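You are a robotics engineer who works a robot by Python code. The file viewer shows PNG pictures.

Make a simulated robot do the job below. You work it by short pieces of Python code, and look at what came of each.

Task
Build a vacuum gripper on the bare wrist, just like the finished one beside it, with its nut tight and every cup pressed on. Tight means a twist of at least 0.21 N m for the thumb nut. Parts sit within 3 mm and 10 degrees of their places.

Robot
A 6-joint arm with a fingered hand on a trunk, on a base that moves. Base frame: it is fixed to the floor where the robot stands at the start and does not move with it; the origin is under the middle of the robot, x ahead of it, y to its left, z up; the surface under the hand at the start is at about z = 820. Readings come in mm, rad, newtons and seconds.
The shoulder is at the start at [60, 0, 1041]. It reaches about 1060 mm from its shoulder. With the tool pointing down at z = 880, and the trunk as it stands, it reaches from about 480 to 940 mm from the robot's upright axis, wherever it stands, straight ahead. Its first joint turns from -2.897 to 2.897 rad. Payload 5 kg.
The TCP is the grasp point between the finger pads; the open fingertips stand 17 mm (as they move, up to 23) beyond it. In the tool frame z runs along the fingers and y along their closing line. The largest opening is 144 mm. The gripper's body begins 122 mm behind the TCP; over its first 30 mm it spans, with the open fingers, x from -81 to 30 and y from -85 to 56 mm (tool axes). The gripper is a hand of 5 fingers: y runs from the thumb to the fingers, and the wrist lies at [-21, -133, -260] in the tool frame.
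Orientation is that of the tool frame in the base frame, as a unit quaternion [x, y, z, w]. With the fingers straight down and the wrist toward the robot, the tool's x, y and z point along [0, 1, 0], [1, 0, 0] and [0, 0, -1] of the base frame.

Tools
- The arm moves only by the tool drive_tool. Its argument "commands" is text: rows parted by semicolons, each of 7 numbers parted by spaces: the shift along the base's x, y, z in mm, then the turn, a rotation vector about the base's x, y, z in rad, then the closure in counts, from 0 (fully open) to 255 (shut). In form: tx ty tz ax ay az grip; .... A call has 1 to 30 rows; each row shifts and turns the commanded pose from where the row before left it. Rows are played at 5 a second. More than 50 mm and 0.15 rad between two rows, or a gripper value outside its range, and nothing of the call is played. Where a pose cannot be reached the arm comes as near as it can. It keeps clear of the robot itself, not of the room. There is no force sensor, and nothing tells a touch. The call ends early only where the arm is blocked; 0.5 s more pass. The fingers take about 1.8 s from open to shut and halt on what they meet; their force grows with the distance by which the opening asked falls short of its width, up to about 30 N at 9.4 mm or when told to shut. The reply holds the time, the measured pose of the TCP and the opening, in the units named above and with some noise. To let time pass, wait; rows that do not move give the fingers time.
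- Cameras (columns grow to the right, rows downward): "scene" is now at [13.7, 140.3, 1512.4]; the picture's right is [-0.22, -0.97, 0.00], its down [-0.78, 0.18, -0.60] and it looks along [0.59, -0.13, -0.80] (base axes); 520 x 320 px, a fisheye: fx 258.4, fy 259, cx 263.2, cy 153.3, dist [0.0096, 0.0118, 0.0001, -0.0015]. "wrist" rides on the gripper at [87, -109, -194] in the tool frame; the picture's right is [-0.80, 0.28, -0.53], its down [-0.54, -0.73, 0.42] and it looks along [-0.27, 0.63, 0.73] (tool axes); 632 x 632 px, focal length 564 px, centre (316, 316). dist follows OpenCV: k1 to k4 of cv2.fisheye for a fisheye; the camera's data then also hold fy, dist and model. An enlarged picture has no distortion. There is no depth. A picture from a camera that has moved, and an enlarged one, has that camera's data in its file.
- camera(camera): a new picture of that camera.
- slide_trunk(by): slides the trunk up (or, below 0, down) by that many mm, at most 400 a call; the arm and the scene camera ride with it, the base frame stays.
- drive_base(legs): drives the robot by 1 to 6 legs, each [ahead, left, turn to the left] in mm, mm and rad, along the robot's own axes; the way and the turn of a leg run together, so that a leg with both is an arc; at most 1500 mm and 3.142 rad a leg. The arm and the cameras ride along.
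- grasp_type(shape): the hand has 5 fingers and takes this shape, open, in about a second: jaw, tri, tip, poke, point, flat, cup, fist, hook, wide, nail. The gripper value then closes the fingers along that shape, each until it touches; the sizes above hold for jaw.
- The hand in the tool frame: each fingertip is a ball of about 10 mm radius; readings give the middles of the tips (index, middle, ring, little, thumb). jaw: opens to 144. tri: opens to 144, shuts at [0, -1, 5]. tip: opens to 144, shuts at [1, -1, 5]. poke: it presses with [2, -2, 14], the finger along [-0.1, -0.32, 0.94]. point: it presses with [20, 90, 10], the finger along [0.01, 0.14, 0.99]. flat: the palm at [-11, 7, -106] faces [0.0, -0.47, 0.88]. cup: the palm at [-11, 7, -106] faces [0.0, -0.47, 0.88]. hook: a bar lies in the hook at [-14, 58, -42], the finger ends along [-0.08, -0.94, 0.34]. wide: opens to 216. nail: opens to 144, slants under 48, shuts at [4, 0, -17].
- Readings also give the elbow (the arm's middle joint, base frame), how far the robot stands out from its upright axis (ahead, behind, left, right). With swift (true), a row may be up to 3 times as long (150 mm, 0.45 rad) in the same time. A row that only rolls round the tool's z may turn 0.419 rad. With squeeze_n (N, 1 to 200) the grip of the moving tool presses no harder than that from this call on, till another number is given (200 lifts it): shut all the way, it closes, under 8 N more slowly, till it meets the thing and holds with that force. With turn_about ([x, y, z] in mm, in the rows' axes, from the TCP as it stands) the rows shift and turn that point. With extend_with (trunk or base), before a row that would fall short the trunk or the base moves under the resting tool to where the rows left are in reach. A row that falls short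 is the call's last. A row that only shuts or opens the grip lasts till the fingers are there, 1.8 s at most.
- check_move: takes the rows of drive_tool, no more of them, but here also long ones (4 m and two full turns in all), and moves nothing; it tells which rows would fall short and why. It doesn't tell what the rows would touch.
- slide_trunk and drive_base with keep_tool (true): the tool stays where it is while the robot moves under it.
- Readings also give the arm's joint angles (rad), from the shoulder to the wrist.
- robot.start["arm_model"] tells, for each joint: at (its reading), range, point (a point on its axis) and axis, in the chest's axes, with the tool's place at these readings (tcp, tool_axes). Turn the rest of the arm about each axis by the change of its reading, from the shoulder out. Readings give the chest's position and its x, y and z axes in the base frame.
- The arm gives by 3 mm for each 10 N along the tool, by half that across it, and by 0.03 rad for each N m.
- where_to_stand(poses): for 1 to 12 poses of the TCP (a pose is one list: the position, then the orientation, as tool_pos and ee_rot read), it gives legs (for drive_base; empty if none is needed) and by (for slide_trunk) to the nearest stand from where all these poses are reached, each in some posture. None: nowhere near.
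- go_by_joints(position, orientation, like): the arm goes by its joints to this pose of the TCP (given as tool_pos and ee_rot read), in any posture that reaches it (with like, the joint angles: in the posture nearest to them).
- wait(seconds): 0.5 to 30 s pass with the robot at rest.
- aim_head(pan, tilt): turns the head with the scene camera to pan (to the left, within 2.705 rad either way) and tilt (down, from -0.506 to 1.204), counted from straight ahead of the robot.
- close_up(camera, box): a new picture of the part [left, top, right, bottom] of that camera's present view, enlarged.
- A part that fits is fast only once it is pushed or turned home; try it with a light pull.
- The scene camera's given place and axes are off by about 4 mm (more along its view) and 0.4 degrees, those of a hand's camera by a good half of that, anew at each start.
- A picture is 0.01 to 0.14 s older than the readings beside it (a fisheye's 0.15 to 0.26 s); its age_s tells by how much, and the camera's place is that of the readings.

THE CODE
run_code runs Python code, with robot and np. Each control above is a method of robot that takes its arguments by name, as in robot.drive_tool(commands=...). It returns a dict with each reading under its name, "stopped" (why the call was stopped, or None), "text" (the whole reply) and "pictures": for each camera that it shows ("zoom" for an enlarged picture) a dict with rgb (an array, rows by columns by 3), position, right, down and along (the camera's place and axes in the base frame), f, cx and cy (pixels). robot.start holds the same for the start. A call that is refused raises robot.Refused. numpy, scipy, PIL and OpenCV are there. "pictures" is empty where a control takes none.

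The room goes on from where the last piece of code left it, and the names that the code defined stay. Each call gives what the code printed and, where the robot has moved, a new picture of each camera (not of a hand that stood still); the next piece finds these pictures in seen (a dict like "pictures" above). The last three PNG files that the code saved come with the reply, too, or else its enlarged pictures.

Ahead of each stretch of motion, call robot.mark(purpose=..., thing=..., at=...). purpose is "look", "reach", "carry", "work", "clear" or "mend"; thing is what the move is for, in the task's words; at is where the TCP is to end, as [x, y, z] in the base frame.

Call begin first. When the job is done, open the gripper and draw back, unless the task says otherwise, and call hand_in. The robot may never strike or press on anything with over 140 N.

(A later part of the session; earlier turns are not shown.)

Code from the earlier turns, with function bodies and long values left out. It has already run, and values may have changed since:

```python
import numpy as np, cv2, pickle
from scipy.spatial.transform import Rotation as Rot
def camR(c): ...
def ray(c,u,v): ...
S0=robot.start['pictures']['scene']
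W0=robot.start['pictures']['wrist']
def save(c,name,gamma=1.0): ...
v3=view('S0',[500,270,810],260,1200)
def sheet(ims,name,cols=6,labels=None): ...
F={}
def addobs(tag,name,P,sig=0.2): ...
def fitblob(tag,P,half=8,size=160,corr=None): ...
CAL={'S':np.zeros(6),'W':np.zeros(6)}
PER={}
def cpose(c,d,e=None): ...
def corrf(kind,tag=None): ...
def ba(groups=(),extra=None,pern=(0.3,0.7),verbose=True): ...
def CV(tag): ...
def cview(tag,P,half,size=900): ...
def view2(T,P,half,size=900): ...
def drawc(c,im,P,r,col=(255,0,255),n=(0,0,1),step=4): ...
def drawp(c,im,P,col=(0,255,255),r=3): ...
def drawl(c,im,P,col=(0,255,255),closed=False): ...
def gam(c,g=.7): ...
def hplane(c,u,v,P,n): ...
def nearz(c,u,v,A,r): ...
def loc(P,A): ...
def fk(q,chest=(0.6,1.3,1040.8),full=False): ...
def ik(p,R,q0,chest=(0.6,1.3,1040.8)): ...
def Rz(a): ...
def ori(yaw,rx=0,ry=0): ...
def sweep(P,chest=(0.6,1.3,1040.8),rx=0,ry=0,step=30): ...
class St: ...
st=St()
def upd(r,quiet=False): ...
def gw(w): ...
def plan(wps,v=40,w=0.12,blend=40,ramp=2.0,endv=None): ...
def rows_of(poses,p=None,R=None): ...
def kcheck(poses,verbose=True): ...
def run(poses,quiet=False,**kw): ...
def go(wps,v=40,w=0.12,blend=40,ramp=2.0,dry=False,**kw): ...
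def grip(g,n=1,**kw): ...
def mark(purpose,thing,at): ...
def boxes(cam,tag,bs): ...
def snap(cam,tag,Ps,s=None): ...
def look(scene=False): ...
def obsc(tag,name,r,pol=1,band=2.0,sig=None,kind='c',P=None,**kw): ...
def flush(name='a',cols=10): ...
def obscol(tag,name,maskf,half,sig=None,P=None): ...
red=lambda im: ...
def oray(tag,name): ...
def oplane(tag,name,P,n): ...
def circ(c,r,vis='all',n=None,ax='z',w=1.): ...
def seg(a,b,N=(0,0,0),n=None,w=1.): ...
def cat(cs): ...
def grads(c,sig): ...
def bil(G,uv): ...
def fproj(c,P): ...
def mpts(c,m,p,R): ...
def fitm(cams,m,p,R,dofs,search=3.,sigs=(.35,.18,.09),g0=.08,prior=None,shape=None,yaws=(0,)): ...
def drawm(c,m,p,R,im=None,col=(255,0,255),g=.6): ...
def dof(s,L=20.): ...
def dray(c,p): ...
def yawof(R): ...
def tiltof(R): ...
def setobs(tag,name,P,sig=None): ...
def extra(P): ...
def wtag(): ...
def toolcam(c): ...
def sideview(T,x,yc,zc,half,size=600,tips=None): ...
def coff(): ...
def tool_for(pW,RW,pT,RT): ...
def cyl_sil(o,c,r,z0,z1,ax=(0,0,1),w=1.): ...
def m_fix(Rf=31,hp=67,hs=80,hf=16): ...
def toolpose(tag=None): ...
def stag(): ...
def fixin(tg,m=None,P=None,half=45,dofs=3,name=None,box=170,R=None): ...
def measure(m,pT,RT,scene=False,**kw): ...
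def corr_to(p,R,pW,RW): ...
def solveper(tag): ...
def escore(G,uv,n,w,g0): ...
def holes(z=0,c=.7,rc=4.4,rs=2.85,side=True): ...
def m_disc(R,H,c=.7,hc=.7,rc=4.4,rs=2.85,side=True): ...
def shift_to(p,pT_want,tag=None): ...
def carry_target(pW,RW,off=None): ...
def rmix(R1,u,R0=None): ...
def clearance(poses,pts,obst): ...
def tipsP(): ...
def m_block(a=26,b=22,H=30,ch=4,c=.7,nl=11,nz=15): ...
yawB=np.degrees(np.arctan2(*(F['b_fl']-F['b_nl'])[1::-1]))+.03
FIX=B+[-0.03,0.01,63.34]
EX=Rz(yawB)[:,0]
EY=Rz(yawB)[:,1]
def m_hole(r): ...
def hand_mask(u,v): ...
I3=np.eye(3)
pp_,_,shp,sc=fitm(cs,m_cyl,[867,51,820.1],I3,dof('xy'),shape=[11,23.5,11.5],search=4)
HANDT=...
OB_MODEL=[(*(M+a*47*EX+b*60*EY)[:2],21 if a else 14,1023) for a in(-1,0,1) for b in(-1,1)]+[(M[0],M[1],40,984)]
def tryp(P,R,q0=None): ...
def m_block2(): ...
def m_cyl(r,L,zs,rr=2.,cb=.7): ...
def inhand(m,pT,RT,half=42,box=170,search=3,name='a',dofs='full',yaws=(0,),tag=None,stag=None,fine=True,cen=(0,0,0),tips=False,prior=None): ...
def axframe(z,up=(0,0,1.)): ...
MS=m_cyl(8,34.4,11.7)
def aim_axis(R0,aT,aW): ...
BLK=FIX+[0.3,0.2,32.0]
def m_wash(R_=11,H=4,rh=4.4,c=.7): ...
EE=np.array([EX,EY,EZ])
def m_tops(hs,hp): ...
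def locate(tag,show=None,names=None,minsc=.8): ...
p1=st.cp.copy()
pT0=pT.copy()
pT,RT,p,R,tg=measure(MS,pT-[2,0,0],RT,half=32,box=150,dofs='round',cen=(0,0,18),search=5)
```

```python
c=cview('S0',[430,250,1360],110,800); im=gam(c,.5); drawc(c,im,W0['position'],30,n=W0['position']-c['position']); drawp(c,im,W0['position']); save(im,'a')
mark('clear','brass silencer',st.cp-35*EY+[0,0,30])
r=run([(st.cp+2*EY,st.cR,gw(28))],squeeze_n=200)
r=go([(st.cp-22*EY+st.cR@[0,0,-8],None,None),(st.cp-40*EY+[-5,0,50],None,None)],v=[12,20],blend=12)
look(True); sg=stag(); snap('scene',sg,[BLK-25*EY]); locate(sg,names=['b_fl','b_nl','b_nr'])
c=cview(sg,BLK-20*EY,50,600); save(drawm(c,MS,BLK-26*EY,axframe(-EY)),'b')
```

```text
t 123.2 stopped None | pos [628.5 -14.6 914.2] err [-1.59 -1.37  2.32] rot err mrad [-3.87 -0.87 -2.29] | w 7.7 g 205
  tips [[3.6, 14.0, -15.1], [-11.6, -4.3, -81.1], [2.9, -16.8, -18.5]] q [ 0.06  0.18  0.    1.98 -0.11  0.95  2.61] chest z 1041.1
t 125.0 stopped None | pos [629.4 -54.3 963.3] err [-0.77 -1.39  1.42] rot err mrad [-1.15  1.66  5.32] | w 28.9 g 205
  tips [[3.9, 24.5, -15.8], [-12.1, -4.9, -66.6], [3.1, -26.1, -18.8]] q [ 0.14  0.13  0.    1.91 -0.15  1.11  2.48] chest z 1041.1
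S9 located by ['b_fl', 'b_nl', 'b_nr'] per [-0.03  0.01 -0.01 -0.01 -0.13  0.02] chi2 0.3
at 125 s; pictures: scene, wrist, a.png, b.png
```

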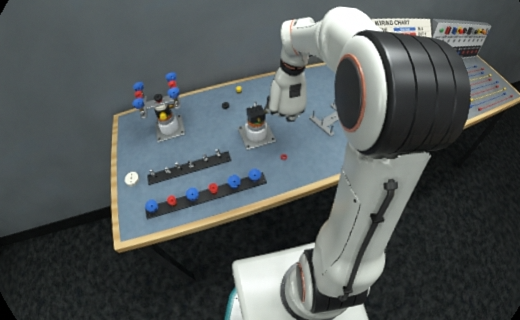

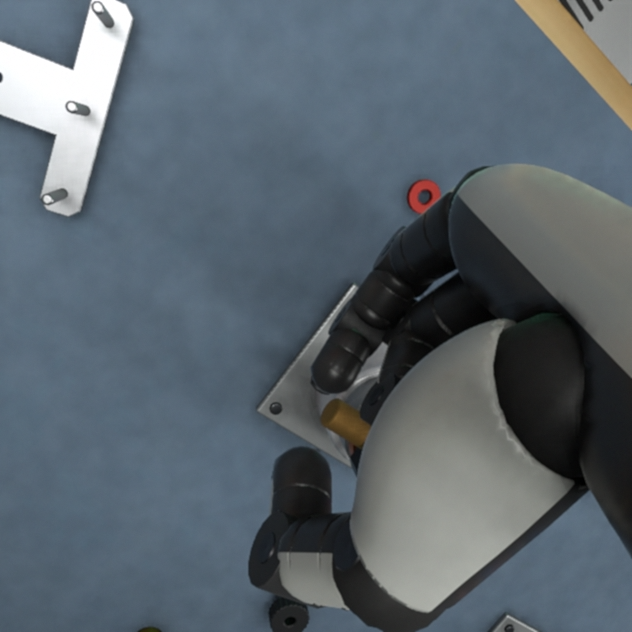

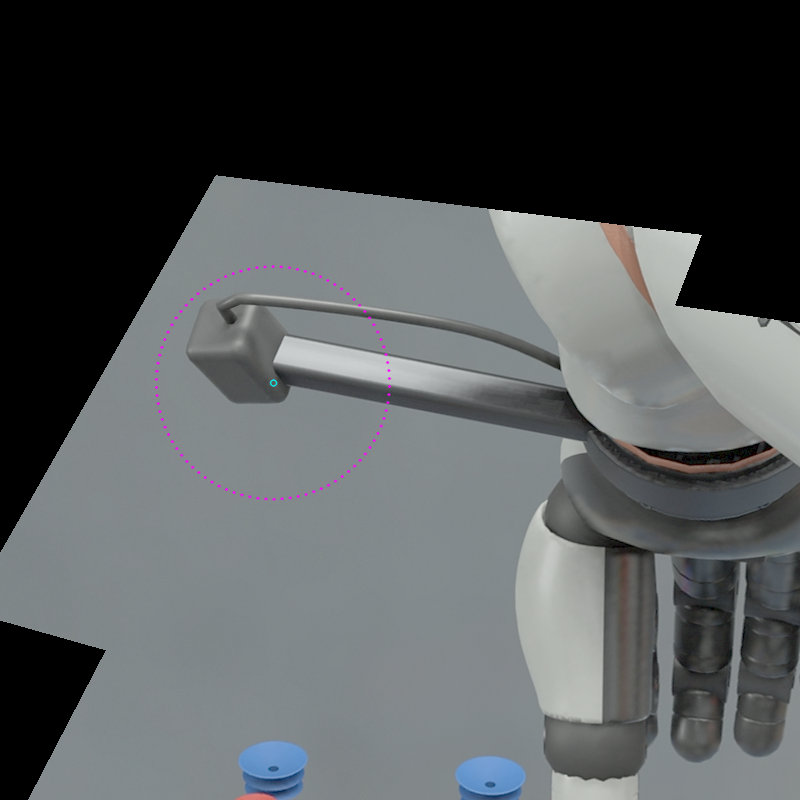

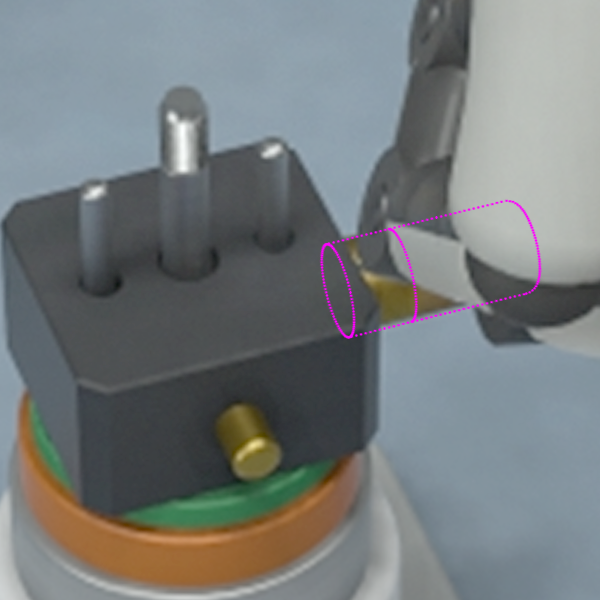

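```python
HANDT[0]=(90,-115,-201,24); HANDT[1]=(60,-110,-200,14); HANDT[2]=(30,-100,-195,25)
MP=m_cyl(10.9,24.1,11.5)
OB_B=[(*(FIX+s*15*EY)[:2],3,960) for s in(-1,1)]+[(FIX[0],FIX[1],4,974),(FIX[0],FIX[1],33,938),(FIX[0],FIX[1],38,875),(*(FIX-43*EY)[:2],18,931)]
OB_T=[(*F['lnut'][:2],16,838),(626,-271,90,858)]
Rg=ori(28,0,-49); G=pp_+[0,0,17.5]; gT=np.array([3.6,-0.3,-15.5]); gp=G-Rg@gT
mark('reach','yellow plug',gp)
wp=[([690,-90,985],ori(-110,15,0),gw(38)),([790,-50,960],ori(-30,0,-15),None),(gp+[1,1.5,0]+[0,0,28]+Rg@[0,0,-8],Rg,None)]
poses=plan(wp,v=[30,30,25],w=.14,blend=60); poses=[(a,b,gw(38)) for a,b,g in poses]; kcheck(poses)
print(clearance(poses,HANDT+tipsP(),OB_B+OB_T),clearance(poses,HANDT,OB_MODEL),clearance([(gp,Rg,0)],HANDT,OB_B+OB_T+OB_MODEL))
```

```text
rows 30 min joint margin 0.54 max dq 0.13 unreached 0 end q [-0.23  0.77  0.    1.46 -1.78  0.52  0.73]
(np.float64(26.9), 'row', 0, 'obst', 5, 'pt', (np.float64(3.9), np.float64(24.5), np.float64(-15.8), 14)) (np.float64(48.6), 'row', 26, 'obst', 0, 'pt', (90, -115, -201, 24)) (np.float64(34.3), 'row', 0, 'obst', 6, 'pt', (0, -55, -110, 32))
at 125 s; pictures: none, as the robot has not moved
```

```python
r=run(poses)
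tg=wtag(); snap('wrist',tg,[pp_+[0,0,12]]); c=cview(tg,pp_+[0,0,12],22,800)
q,_,sh,sc=fitm([c],lambda L,zs:m_cyl(11,L,zs),pp_,I3,[list(c['right'])+[0,0,0],list(c['down'])+[0,0,0],dray(c,pp_)],shape=[24.3,11.6],search=4); print(q,q-pp_,sh,sc)
tp,tR=toolpose(); print(tR.T@(q+[0,0,17.5]-tp))
look(True); sg=stag(); snap('scene',sg,[BLK-25*EY]); locate(sg,names=['b_fl','b_nl','b_nr'])
c2=cview(sg,BLK-20*EY,50,800)
sheet([cv2.resize(i,(600,600),interpolation=cv2.INTER_AREA) for i in [drawm(c,m_cyl(11,*sh),q,I3),drawm(c2,MS,BLK-26*EY,axframe(-EY))]],'a')
```

```text
t 131.6 stopped None | pos [869.1  44.4 862.7] err [-1.28 -1.12 -0.7 ] rot err mrad [-2.16  4.41 -2.86] | w 35.8 g 188
  tips [[1.5, 28.0, -16.0], [-12.1, -4.9, -66.6], [2.8, -31.0, -17.9]] q [-0.23  0.76  0.    1.46 -1.77  0.52  0.72] chest z 1040.0
[867.58  49.42 819.41] [ 2.23 -1.54 -0.69] [25.2 12.2] 1.4055452044253827
[25.35 -0.67 13.78]
S10 located by ['b_fl', 'b_nl'] per [-0.01 -0.01 -0.    0.03 -0.05  0.02] chi2 0.1
at 132 s; pictures: scene, wrist, a.png
```

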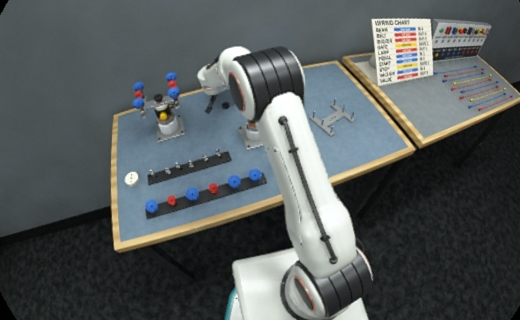

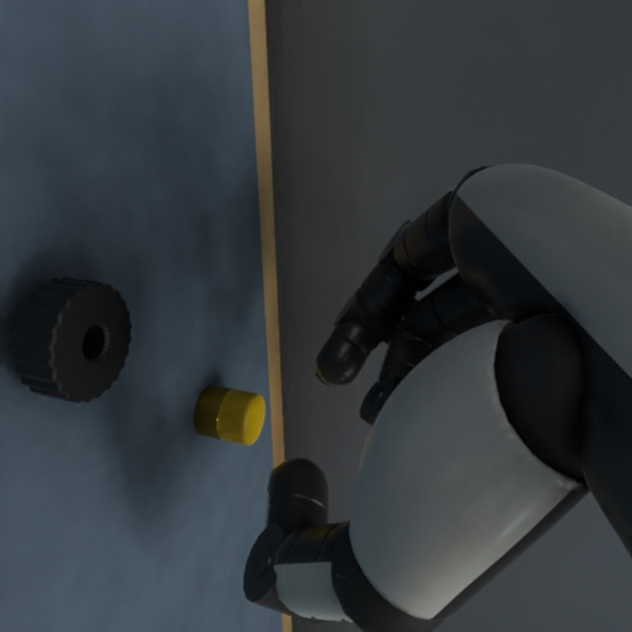

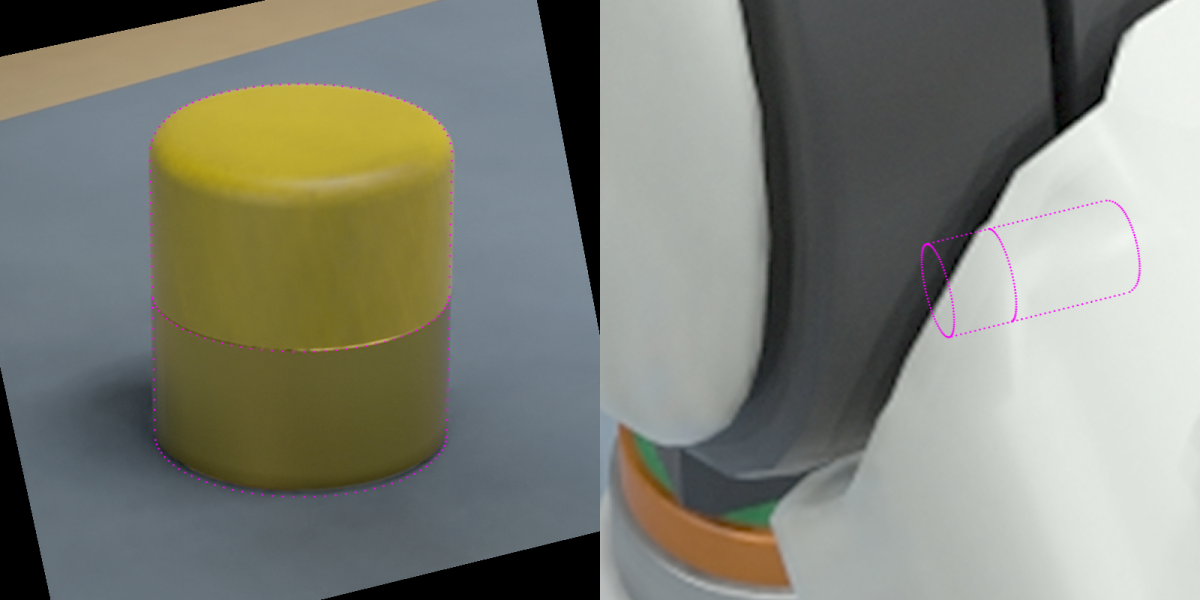

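```python
boxes('wrist',tg,[(68,338,150)]); cN=cview(tg,F['lnut']-[0,0,8],24,600); tagN=tg
MP=m_cyl(11,24.6,11.7); q=q+[0,0,.5]
gT=np.array([3.3,-0.6,-15.5])
cp=shift_to(q+[0,0,17.5],gT); print(cp-st.cp)
r=go([(cp+st.cR@[0,0,-8]+[0,0,5],None,None),(cp,None,None)],v=[14,6],blend=6)
RT=toolpose()[1].T@I3
pT,RT,p,R,tg=inhand(MP,gT-RT@[0,0,17.5],RT,half=36,box=170,fine=True,dofs='pos',cen=(0,0,14),tips=True); print('grip point',pT+RT@[0,0,17.5])
save(cN,'b',.45)
```

```text
[  3.47  -6.88 -35.33]
t 133.0 stopped None | pos [871.8  37.9 829.6] err [-2.05 -0.74  1.53] rot err mrad [-1.88  3.27 -5.35] | w 35.8 g 188
  tips [[1.5, 28.0, -16.0], [-12.1, -4.9, -66.6], [2.8, -31.0, -17.9]] q [-0.22  0.82  0.    1.46 -1.89  0.52  0.85] chest z 1040.0
W51 tool [873.39  38.68 829.52] | part [867.    50.53 819.39] yaw -0.10 axis [0. 0. 1.] score 1.45 | in tool [16.47 -0.06 -3.53] turned deg [-0.  0. -0.]
grip point [  3.24  -0.1  -14.99]
at 133 s; pictures: scene, wrist, a.png, b.png
```

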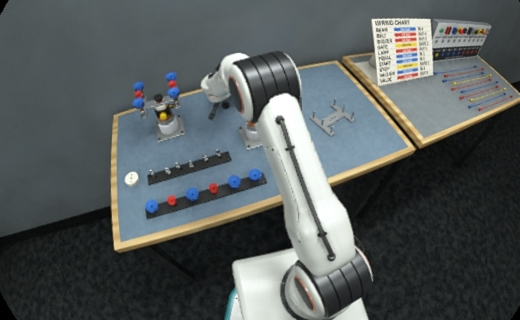

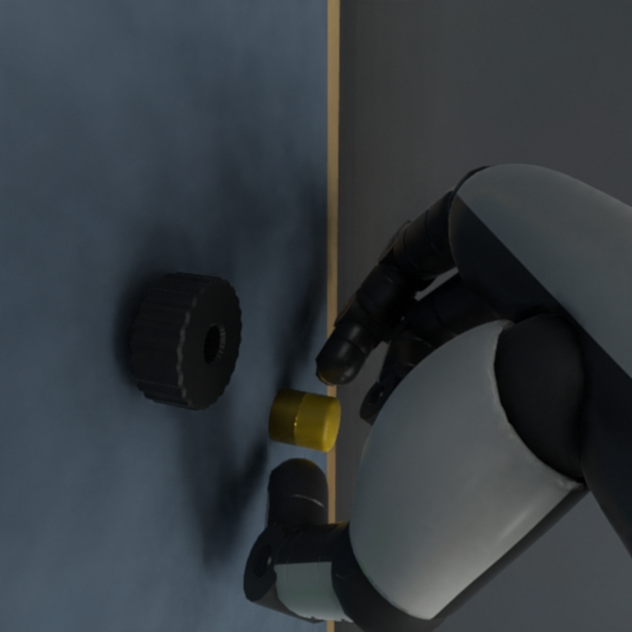

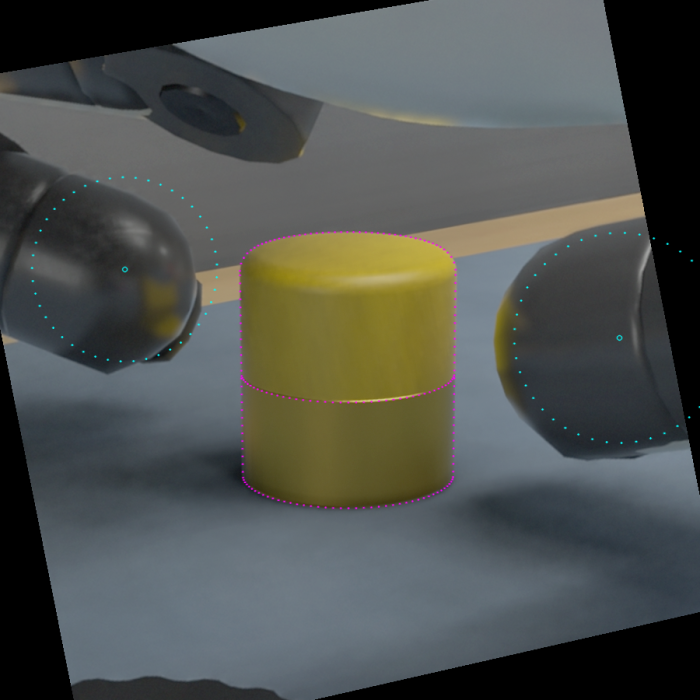

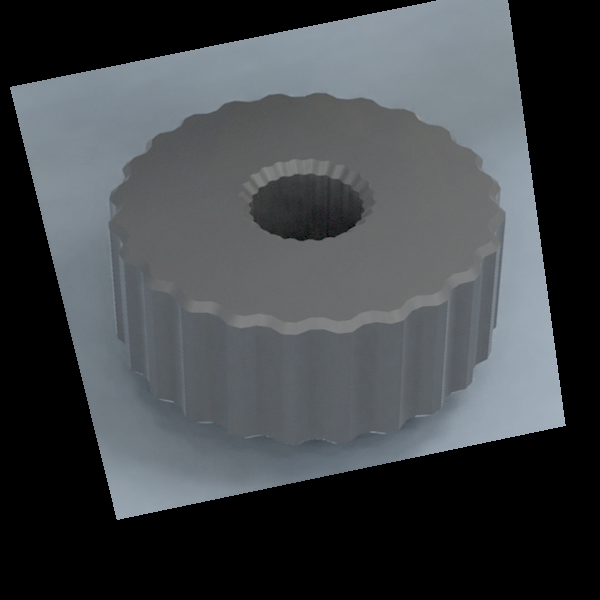

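```python
boxes('wrist',tg,[(182,338,160)]); tagN2=tg
r=grip(255,squeeze_n=6)
mark('carry','yellow plug',FIX-42*EX+[0,0,25])
r=run([(st.cp,st.cR,255)]+plan([(st.cp+[0,0,28],None,None)],v=8))
pT,RT,p,R,tg=inhand(MP,pT,RT,half=30,box=150,fine=True,dofs='round',cen=(0,0,14),tips=True,search=3); print('grip point',pT+RT@[0,0,17.5],RT[:,2])
save(cview(tagN2,F['lnut']-[0,0,8],24,500),'b',.45)
```

```text
t 134.7 stopped None | pos [871.7  38.1 829.8] err [-2.15 -0.54  1.73] rot err mrad [-2.16  4.41 -2.86] | w 16.8 g 255
  tips [[3.6, 17.0, -16.7], [-12.2, -5.1, -76.6], [3.1, -20.4, -18.0]] q [-0.22  0.82  0.    1.46 -1.89  0.52  0.85] chest z 1040.0
t 136.5 stopped None | pos [871.5  38.  857.2] err [-2.35 -0.64  1.13] rot err mrad [-2.16  4.41 -2.86] | w 16.8 g 255
  tips [[3.6, 17.0, -16.7], [-12.0, -3.1, -83.4], [3.6, -21.3, -19.0]] q [-0.22  0.77  0.    1.46 -1.8   0.51  0.75] chest z 1040.0
W52 tool [874.46  38.09 858.11] | part [866.86  50.22 848.29] yaw -0.11 axis [0.03 0.01 1.  ] score 1.32 | in tool [16.78 -1.02 -4.33] turned deg [ 1.13  0.32 -1.31]
grip point [  3.49  -0.54 -15.7 ] [-0.76  0.03 -0.65]
at 137 s; pictures: scene, wrist, a.png, b.png
```

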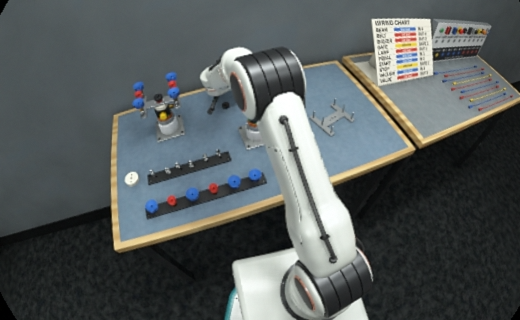

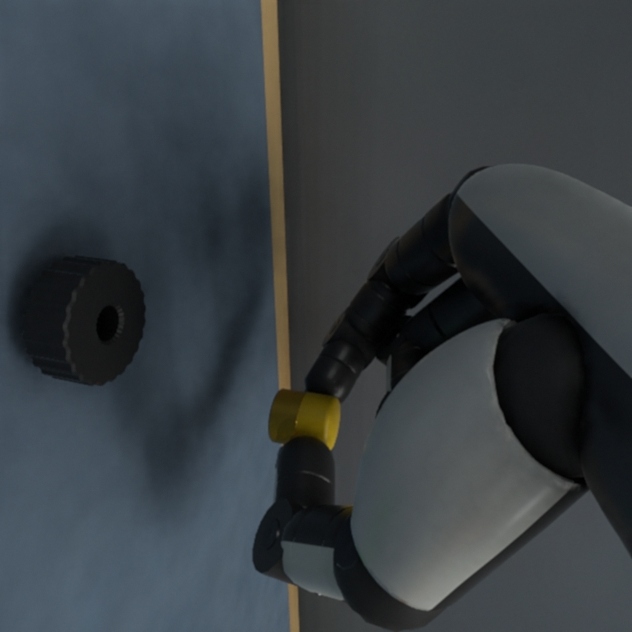

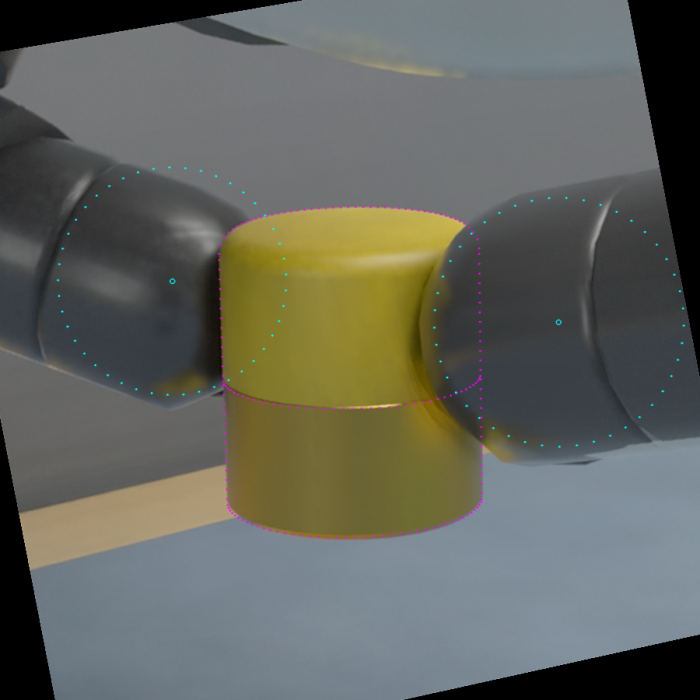

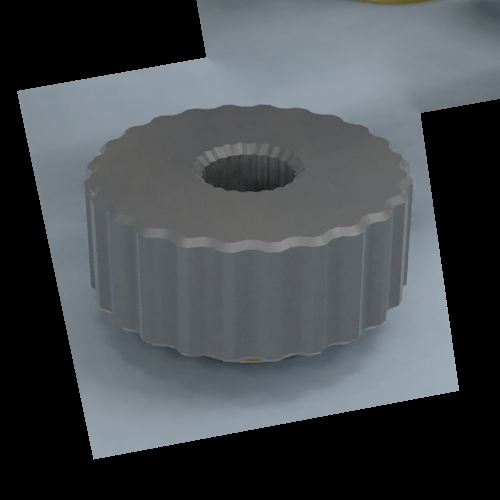

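```python
Rm=aim_axis(Rot.from_rotvec(EX*np.radians(-20)).as_matrix()@ori(yawB-90,0,41),RT[:,2],-EX)
hole=BLK-(34+12)*EX
cp=hole-Rm@pT+[1,1,-1.]
wp=[([800,10,975],rmix(Rm,.2),None),([620,10,1025],rmix(Rm,.68),None),(cp-14*EX+[0,0,55],Rm,None),(cp,Rm,None)]
poses=plan(wp,v=[35,35,28,14],w=.14,blend=[70,50,25],ramp=2.5); kcheck(poses)
PLG=[(*(pT+RT[:,2]*12),17)]
OB_R=[(*F['k%d'%i][:2],21,866) for i in range(6)]+[(540+0.128*i*45,420-i*45,12,850) for i in range(7)]
print(clearance(poses,HANDT+tipsP()+PLG,OB_B+OB_T+OB_R),clearance(poses,HANDT,OB_MODEL))
rows=rows_of(poses)[0]; print(len(rows)); 
if len(rows)<=30: print(robot.check_move(commands='; '.join(rows))['text'])
print(*tryp(cp+22*EX,Rm,np.array([-.5,0,0,2.4,-1.8,1.3,2.8])))
```

```text
rows 23 min joint margin 0.07 max dq 0.14 unreached 0 end q [-0.56  0.23  0.    2.42 -1.9   1.4   2.93]
(np.float64(6.6), 'row', 22, 'obst', 3, 'pt', (np.float64(7.662741188709456), np.float64(-0.6921216516251579), np.float64(-12.129083332804733), 17)) (np.float64(65.6), 'row', 0, 'obst', 0, 'pt', (90, -115, -201, 24))
23
every row is in reach
fingertips at the last pose, as now bent (base frame): [[552.0, 5.0, 929.0], [493.0, 32.0, 960.0], [469.0, 29.0, 951.0], [452.0, 28.0, 945.0], [547.0, 42.0, 917.0]]
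[-0.54  0.27  0.    2.36 -1.91  1.39  2.91] True 0.09 low 900 9.2 164.9
at 137 s; pictures: scene, wrist
```

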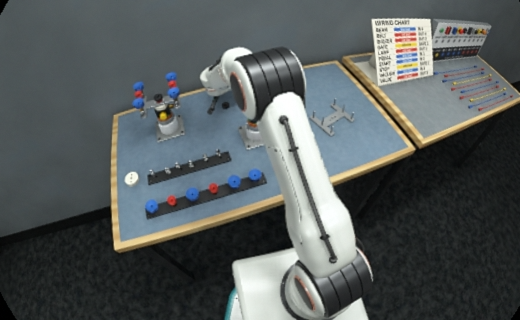

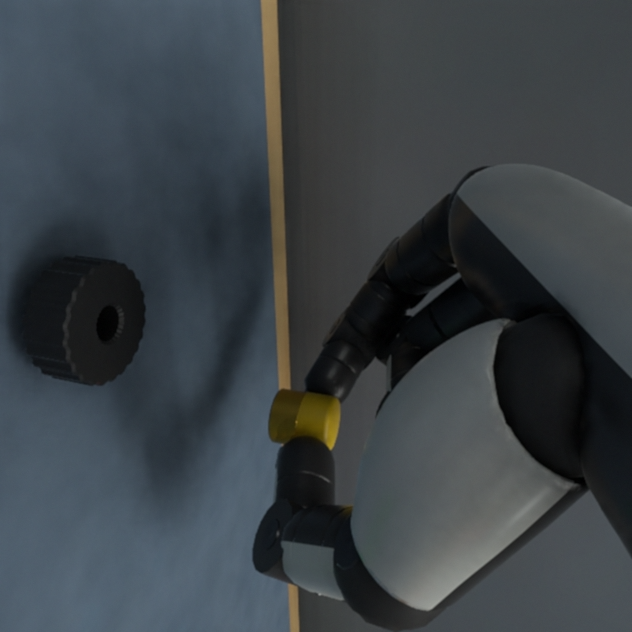

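```python
Rm=aim_axis(Rot.from_rotvec(EX*np.radians(-28)).as_matrix()@ori(yawB-90,0,41),RT[:,2],-EX)
cp=hole-Rm@pT+[1,1,-1.]
wp=[([800,10,975],rmix(Rm,.2),None),([620,10,1025],rmix(Rm,.68),None),(cp-14*EX+[0,0,55],Rm,None),(cp,Rm,None)]
poses=plan(wp,v=[35,35,28,14],w=.14,blend=[70,50,25],ramp=2.5); kcheck(poses)
print(clearance(poses,HANDT+tipsP(),OB_B+OB_T+OB_R),clearance(poses,HANDT,OB_MODEL))
r=run(poses); r=robot.wait(seconds=0.5); upd(r,True)
pT,RT,p,R,tg=measure(MP,pT,RT,half=32,box=150,dofs='round',cen=(0,0,5),show='b'); print('hole end',EE@(p-BLK),'axis',EE@R[:,2])
```

```text
rows 23 min joint margin 0.12 max dq 0.14 unreached 0 end q [-0.6   0.32  0.    2.39 -1.99  1.57  2.88]
(np.float64(17.6), 'row', 22, 'obst', 3, 'pt', (np.float64(3.6), np.float64(17.0), np.float64(-16.7), 14)) (np.float64(65.7), 'row', 0, 'obst', 0, 'pt', (90, -115, -201, 24))
t 141.5 stopped None | pos [558.5  15.2 911. ] err [-2.2  -0.9   1.69] rot err mrad [-0.22 -1.92 -1.9 ] | w 16.8 g 255
  tips [[3.6, 17.0, -16.7], [-12.0, -3.1, -83.4], [3.6, -21.3, -19.0]] q [-0.6   0.31  0.    2.4  -1.99  1.57  2.88] chest z 1041.1
W53 located by [] per [0. 0. 0. 0. 0. 0.] chi2 0.0
W53 tool [560.08  16.02 911.75] | part [569.3   23.99 923.38] yaw -81.96 axis [-0.99 -0.14  0.  ] score 1.38 | in tool [16.43 -0.75 -3.62] turned deg [ 0.49  0.22 -0.56]
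hole end [-45.3    0.27   0.89] axis [-1.   -0.01  0.  ]
at 142 s; pictures: scene, wrist, b.png, a.png
```

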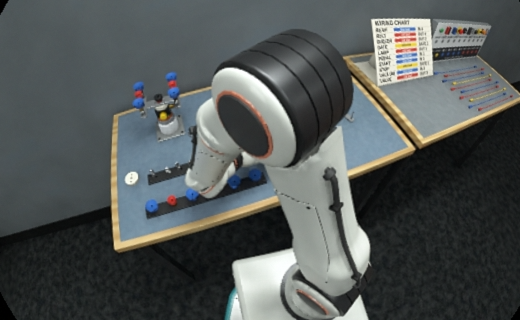

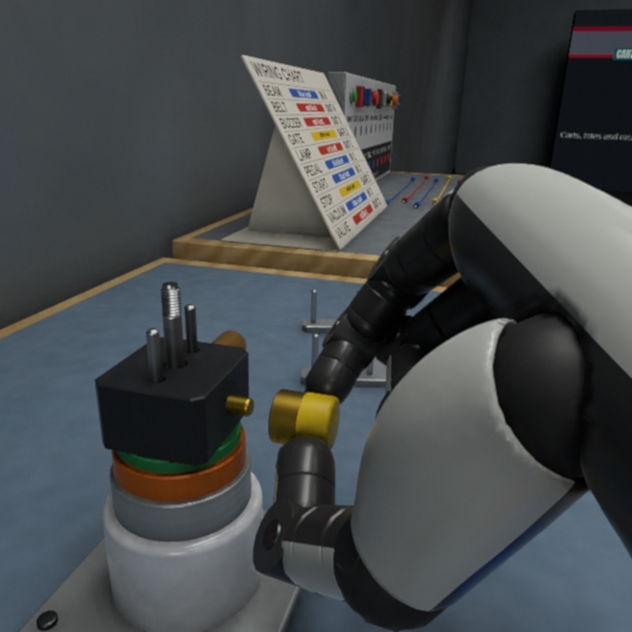

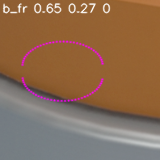

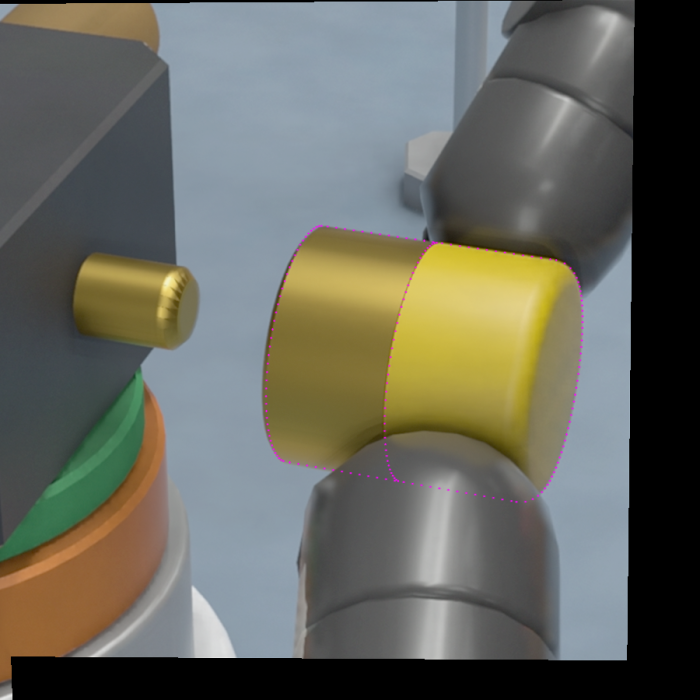

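```python
def m_blockside():
    def m(o):
        a,b,ch,c,H=26,24,4,.7,29.3
        poly=np.array([(a,b-ch),(a-ch,b),(-a+ch,b),(-a,b-ch),(-a,-b+ch),(-a+ch,-b),(a-ch,-b),(a,-b+ch)]); cs=[]
        for i in range(8):
            A,Bq=poly[i],poly[(i+1)%8]; t=(Bq-A)/np.linalg.norm(Bq-A); n=np.array([t[1],-t[0],0]); L=int(np.linalg.norm(Bq-A)*2)
            cs+=[seg([*A,-c],[*Bq,-c],n,n=L),seg([*A,0]-n*c,[*Bq,0]-n*c,-n,n=L),seg([*A,-H],[*Bq,-H],n,n=L),seg([*A,-c],[*A,-H],(*(A/np.linalg.norm(A)+.25*o[:2]/np.linalg.norm(o[:2])),0))]
        cs+=cyl_sil(o,[0,-24,-15],4,0,8.7,ax=(0,-1,0),w=4)
        return cat(cs)
    return m
def blockfit(tg,name='b',snapit=True):
    if snapit: snap('wrist',tg,[BLK-8*EX+[0,0,5]],200)
    c=cview(tg,BLK-8*EX+[0,0,5],48,1000)
    pbk,Rbk,_,sc=fitm([c],m_blockside(),BLK+[0,0,15],Rz(yawB-90),[list(c['right'])+[0,0,0],list(c['down'])+[0,0,0],dray(c,BLK)]+dof('c'),search=3)
    tip=pbk+Rbk@[0,-34,-15]; print('block seen off by',EE@(pbk-BLK-[0,0,15]),'yaw %.2f'%yawof(Rbk),'score %.2f'%sc)
    if name: save(cv2.resize(drawm(c,m_blockside(),pbk,Rbk,g=.5),(700,700),interpolation=cv2.INTER_AREA),name)
    return tip
tip=blockfit(tg); print('mouth - nipple tip',EE@(p-tip),'view dir',EE@np.array(dray(cview(tg,tip,10,50),tip)[:3]))
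```

```text
block seen off by [ 0.31 -0.96  1.29] yaw -81.83 score 1.33
mouth - nipple tip [-11.61   1.74  -0.4 ] view dir [ 0.34 -0.8  -0.49]
at 142 s; pictures: b.png
```

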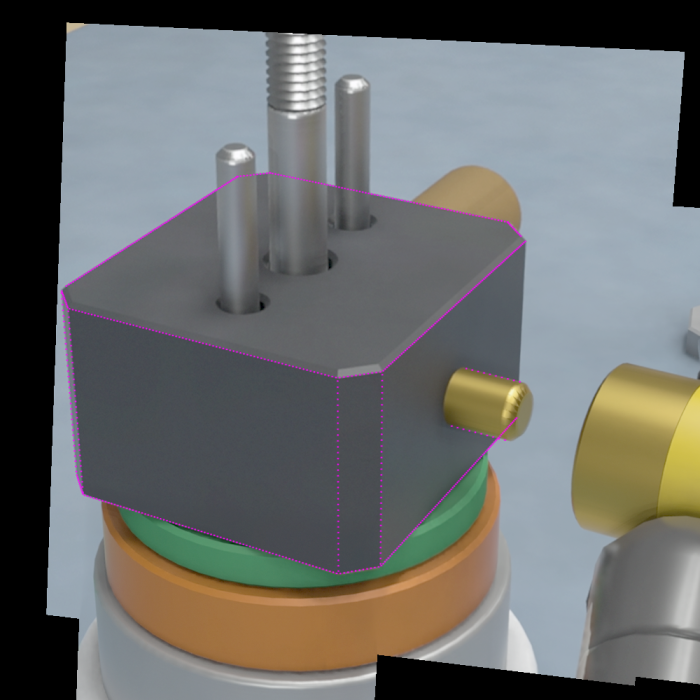

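```python
boxes('wrist',tg,[(172,310)]); tagThread=tg
r=go([(st.cp+9.3*EX-2.0*EY+[0,0,.25],None,None)],v=4)
tg=wtag(); snap('wrist',tg,[BLK-40*EX],130)
pT,RT,p,R,_=inhand(MP,pT,RT,half=30,tag=tg,dofs='round',cen=(0,0,5))
tip=blockfit(tg,None); print('mouth - nipple tip',EE@(p-tip),'axis',EE@R[:,2])
```

```text
t 143.3 stopped None | pos [567.8  14.7 911.2] err [-2.38 -0.6   1.64] rot err mrad [-0.22 -1.92 -1.9 ] | w 15.7 g 255
  tips [[4.3, 15.6, -16.0], [-12.0, -3.1, -83.4], [3.8, -23.0, -16.6]] q [-0.58  0.33  0.    2.38 -2.    1.56  2.87] chest z 1041.1
W54 tool [569.01  15.47 911.64] | part [578.89  23.52 922.83] yaw -84.32 axis [-1.   -0.1  -0.01] score 1.47 | in tool [16.68 -1.   -2.91] turned deg [-1.61 -0.3   1.88]
block seen off by [ 0.1  -1.11  0.99] yaw -81.98 score 1.32
mouth - nipple tip [-1.95  0.12 -0.66] axis [-1.    0.03 -0.01]
at 143 s; pictures: scene, wrist, a.png
```

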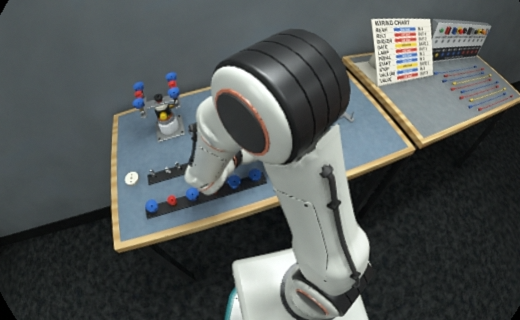

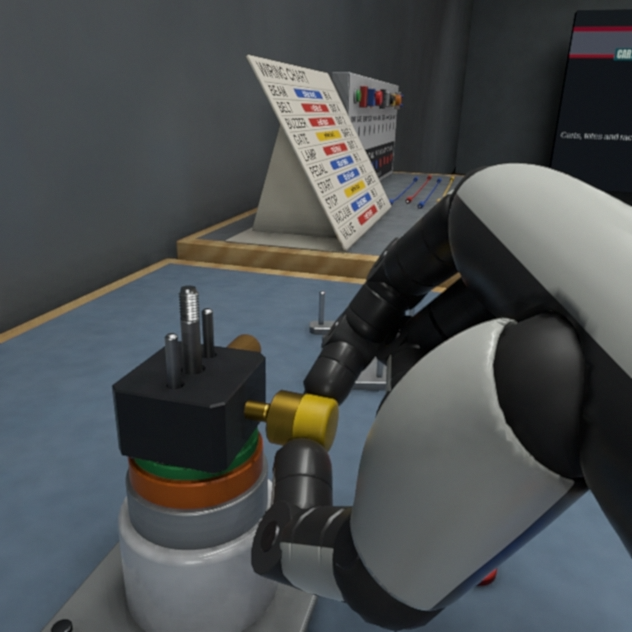

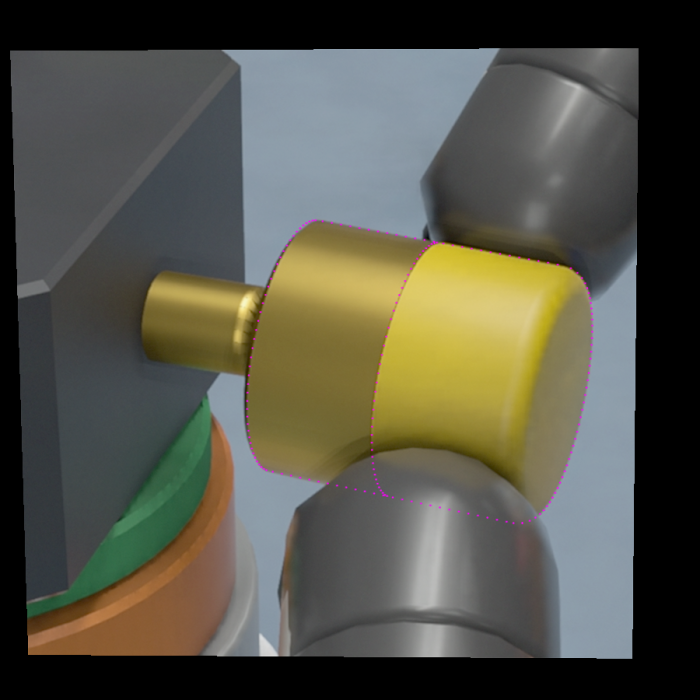

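```python
mark('work','yellow plug',st.cp+15*EX)
p1=st.cp+[0,0,.65]
r=run([(p1,st.cR,255)]+[(p1+EX*d,st.cR,255) for d in (1,2.5,4,5.5,7,8.5)])
tg=wtag(); snap('wrist',tg,[BLK-36*EX],130); pT0=pT.copy()
pT,RT,p,R,_=inhand(MP,pT,RT,half=30,tag=tg,dofs='round',cen=(0,0,5),search=4)
tip=blockfit(tg,None); print('mouth - nipple tip',EE@(p-tip),'axis',EE@R[:,2],'slip',pT-pT0)
```

```text
t 145.2 stopped None | pos [576.6  16.2 912.6] err [-2.01 -0.18  2.39] rot err mrad [-0.22 -1.92 -1.9 ] | w 16.9 g 255
  tips [[5.1, 17.6, -17.1], [-12.0, -3.1, -83.4], [2.5, -21.4, -17.9]] q [-0.57  0.34  0.    2.35 -2.    1.55  2.87] chest z 1041.1
W55 tool [576.95  15.28 911.23] | part [586.52  23.4  922.21] yaw -84.93 axis [-1.   -0.09  0.04] score 1.39 | in tool [16.36 -1.17 -3.01] turned deg [ 0.61 -3.05 -0.69]
block seen off by [-0.43 -1.53  0.23] yaw -83.01 score 1.22
mouth - nipple tip [ 6.14 -1.16 -0.52] axis [-1.    0.04  0.04] slip [-0.32 -0.17 -0.11]
at 145 s; pictures: scene, wrist, a.png
```

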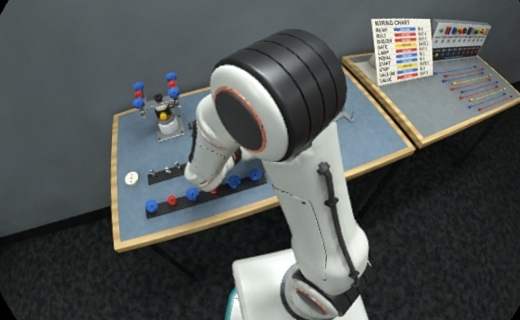

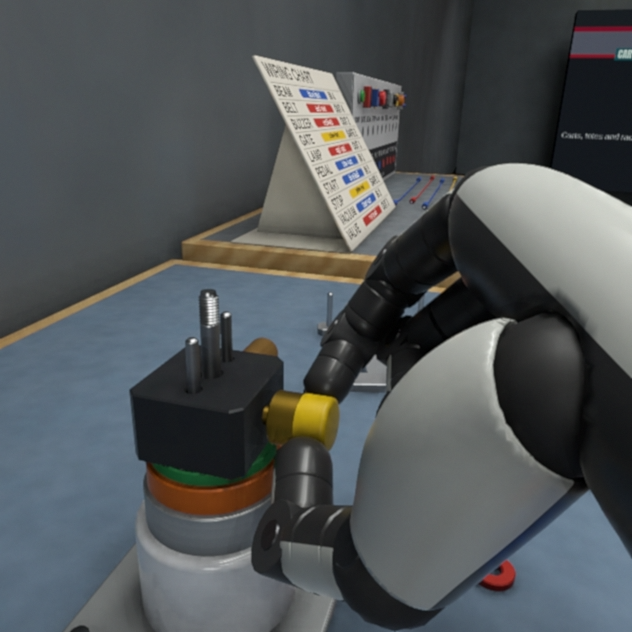

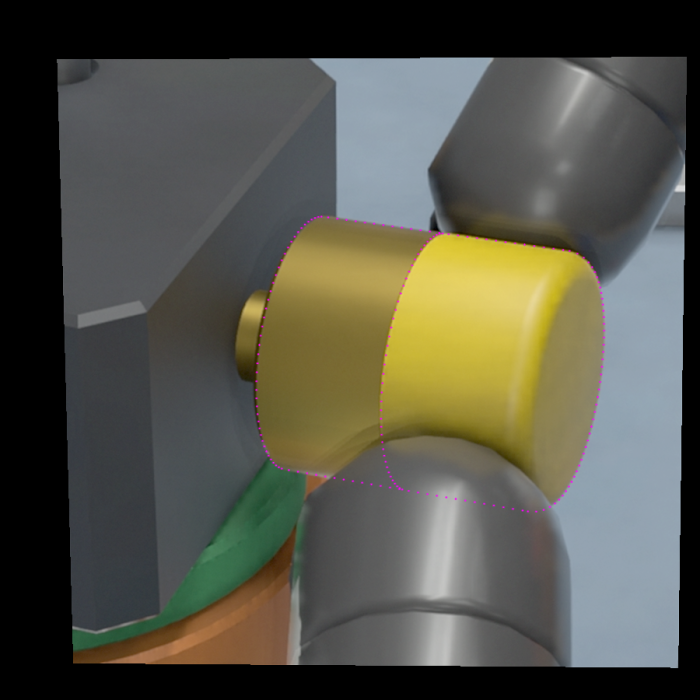

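```python
p1=st.cp+0.5*EY+[0,0,-0.2]
r=run([(p1,st.cR,255)]+[(p1+EX*d,st.cR,255) for d in (1.5,3,4.5,6,7,7.5)],squeeze_n=12)
tg=wtag(); snap('wrist',tg,[BLK-34*EX],130); pT0=pT.copy()
pT,RT,p,R,_=inhand(MP,pT,RT,half=30,tag=tg,dofs='round',cen=(0,0,5),search=4)
tip=blockfit(tg,None); print('mouth - nipple tip',EE@(p-tip),'axis',EE@R[:,2],'slip',pT-pT0)
```

```text
t 146.9 stopped None | pos [582.4  17.2 911.9] err [-3.59 -0.63  1.89] rot err mrad [ 0.74 -4.14 -3.28] | w 15.6 g 255
  tips [[4.1, 15.7, -16.1], [-12.0, -3.1, -83.4], [2.3, -20.9, -17.8]] q [-0.56  0.35  0.    2.34 -2.01  1.55  2.87] chest z 1041.1
W56 tool [582.72  15.95 911.42] | part [591.03  24.59 923.32] yaw -81.38 axis [-0.99 -0.15 -0.01] score 1.38 | in tool [16.2  -1.31 -4.62] turned deg [ 1.36  4.09 -1.34]
block seen off by [ 0.12 -1.34  1.22] yaw -82.79 score 1.26
mouth - nipple tip [10.21 -0.61 -0.39] axis [-1.   -0.02 -0.01] slip [-0.16 -0.14 -1.6 ]
at 147 s; pictures: scene, wrist, a.png
```

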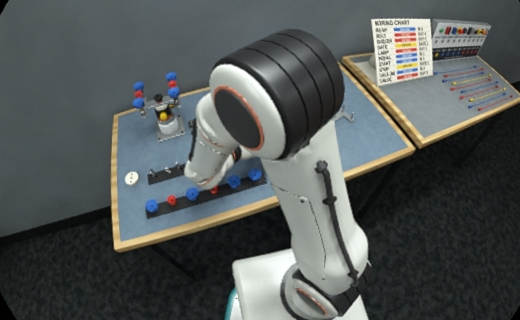

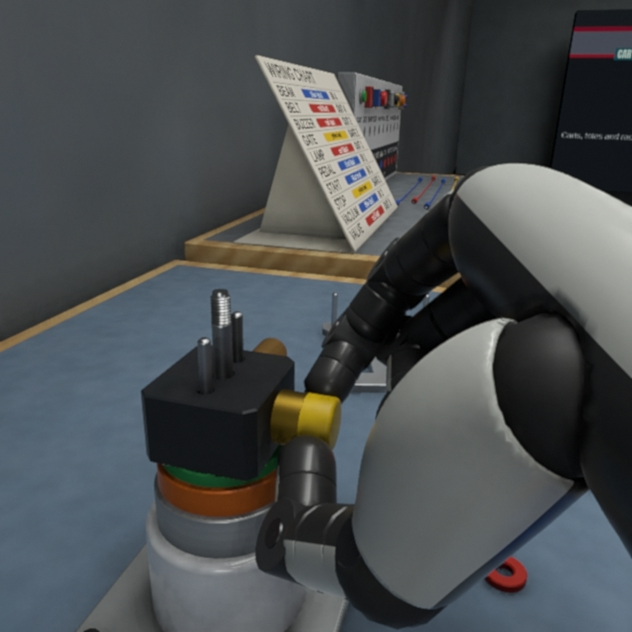

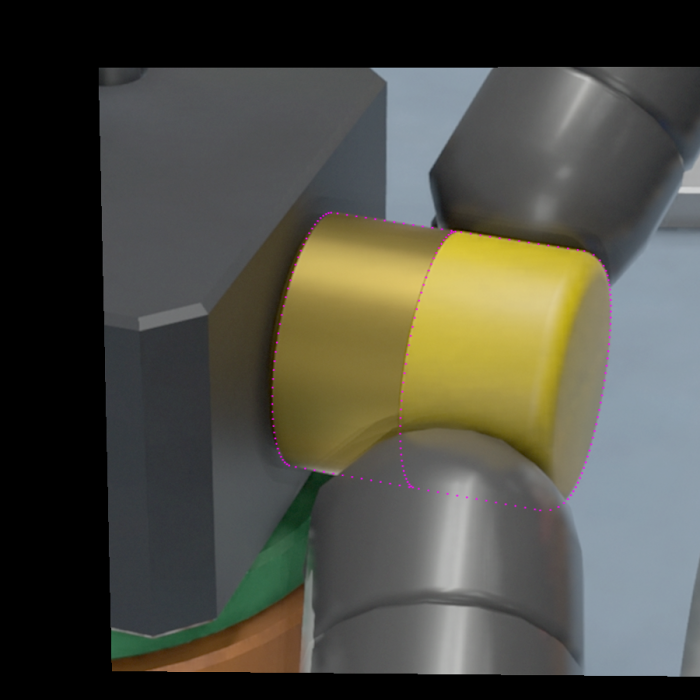

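```python
p1=st.cp.copy()
r=run([(p1-EX*d,st.cR,255) for d in (1,2.5,4,5.5,6.5)],squeeze_n=4)
tg=wtag(); snap('wrist',tg,[BLK-34*EX],130); pT0=pT.copy()
pT,RT,p,R,_=inhand(MP,pT+[1.5,0,1.5],RT,half=30,tag=tg,dofs='round',cen=(0,0,5),search=4)
tip=blockfit(tg,None); print('mouth - nipple tip',EE@(p-tip),'axis',EE@R[:,2],'slip',pT-pT0)
```

```text
t 148.3 stopped None | pos [577.5  16.2 912.3] err [-2.04 -0.8   2.29] rot err mrad [-0.77  1.01 -0.77] | w 15.1 g 255
  tips [[4.3, 16.2, -15.7], [-12.8, -4.9, -80.0], [3.7, -21.9, -16.8]] q [-0.57  0.34  0.    2.35 -2.01  1.55  2.86] chest z 1041.1
W57 tool [578.37  15.12 912.53] | part [589.92  23.83 923.18] yaw -81.33 axis [-0.99 -0.15  0.  ] score 1.36 | in tool [17.82 -1.69 -1.59] turned deg [ 0.09 -0.26 -0.13]
block seen off by [-0.99 -2.1   1.02] yaw -82.82 score 1.22
mouth - nipple tip [10.13 -0.48 -0.34] axis [-1.   -0.02  0.  ] slip [ 1.62 -0.38  3.03]
at 148 s; pictures: scene, wrist, a.png
```

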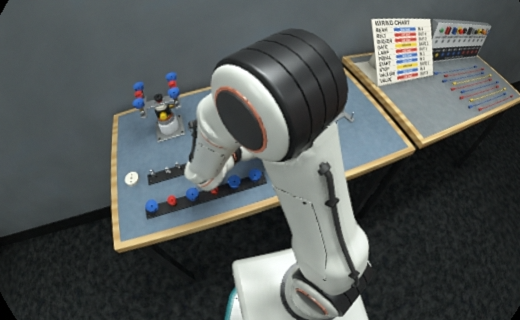

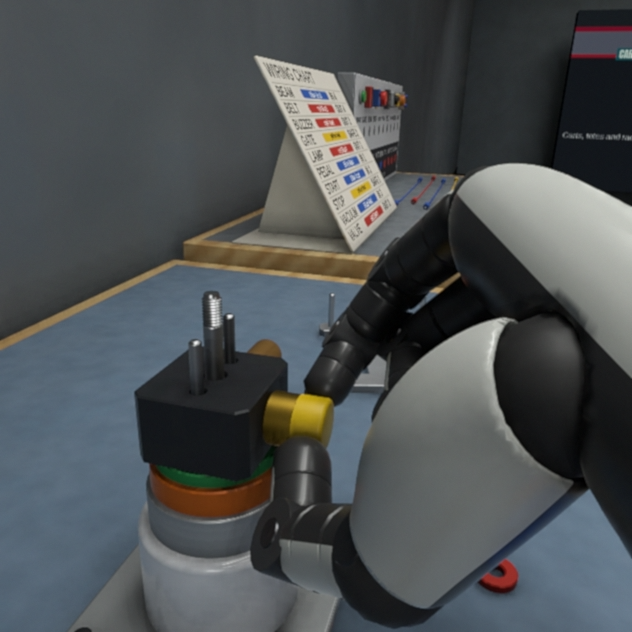

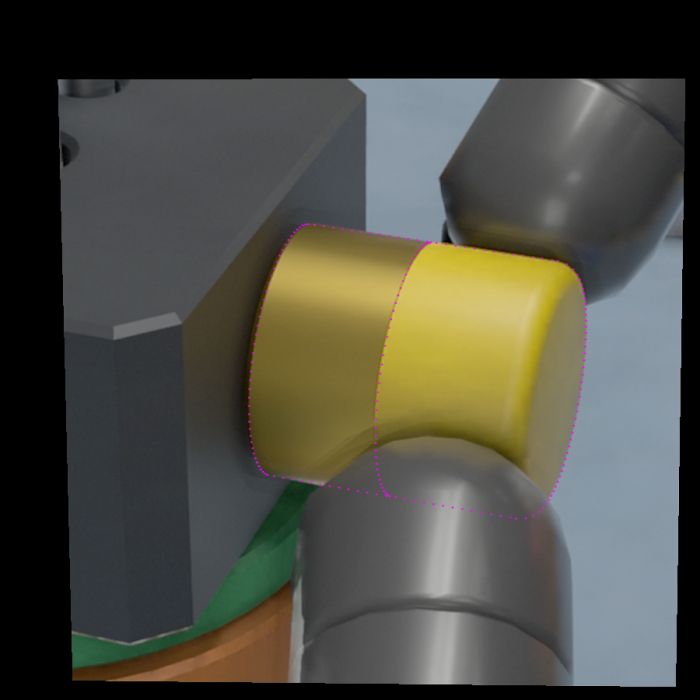

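```python
o,d=ray(v3,152,450); dc=camR(S0).T@d; o2,R2=cpose(S0,CAL['S'],PER['S0']); d=R2@dc; Pw=o2+d*(834-o2[2])/d[2]; print(Pw)
cs=[cview('W16',Pw,34,600),cview('W24',Pw,34,600),cview('S0',Pw,34,400)]
pw_,Rw_,sh,sc=fitm(cs,m_disc,Pw,Rz(8),dof('xyzc'),shape=[25,14],search=2,yaws=(-3,-1.5,0,1.5,3)); print(pw_,yawof(Rw_),sh,sc)
sheet([cv2.resize(drawm(c,m_disc(*sh),pw_,Rw_),(450,450)) for c in cs],'a')
mark('clear','yellow plug',st.cp-30*EX+[0,0,40])
r=grip(gw(36),squeeze_n=200); 
if st.w<28: r=grip(gw(36),n=2)
```

```text
[517.12 482.65 834.  ]
[517.45 482.55 834.08] -2.721171800405253 [25.04 13.99] 1.150817471137507
t 150.0 stopped None | pos [578.1  15.7 913.1] err [-1.44 -1.3   3.09] rot err mrad [-0.06  0.59 -2.57] | w 37.1 g 191
  tips [[2.6, 28.6, -15.5], [-12.2, -4.6, -66.2], [3.5, -28.9, -17.9]] q [-0.57  0.33  0.    2.35 -2.    1.55  2.86] chest z 1041.2
at 150 s; pictures: scene, wrist, a.png
```

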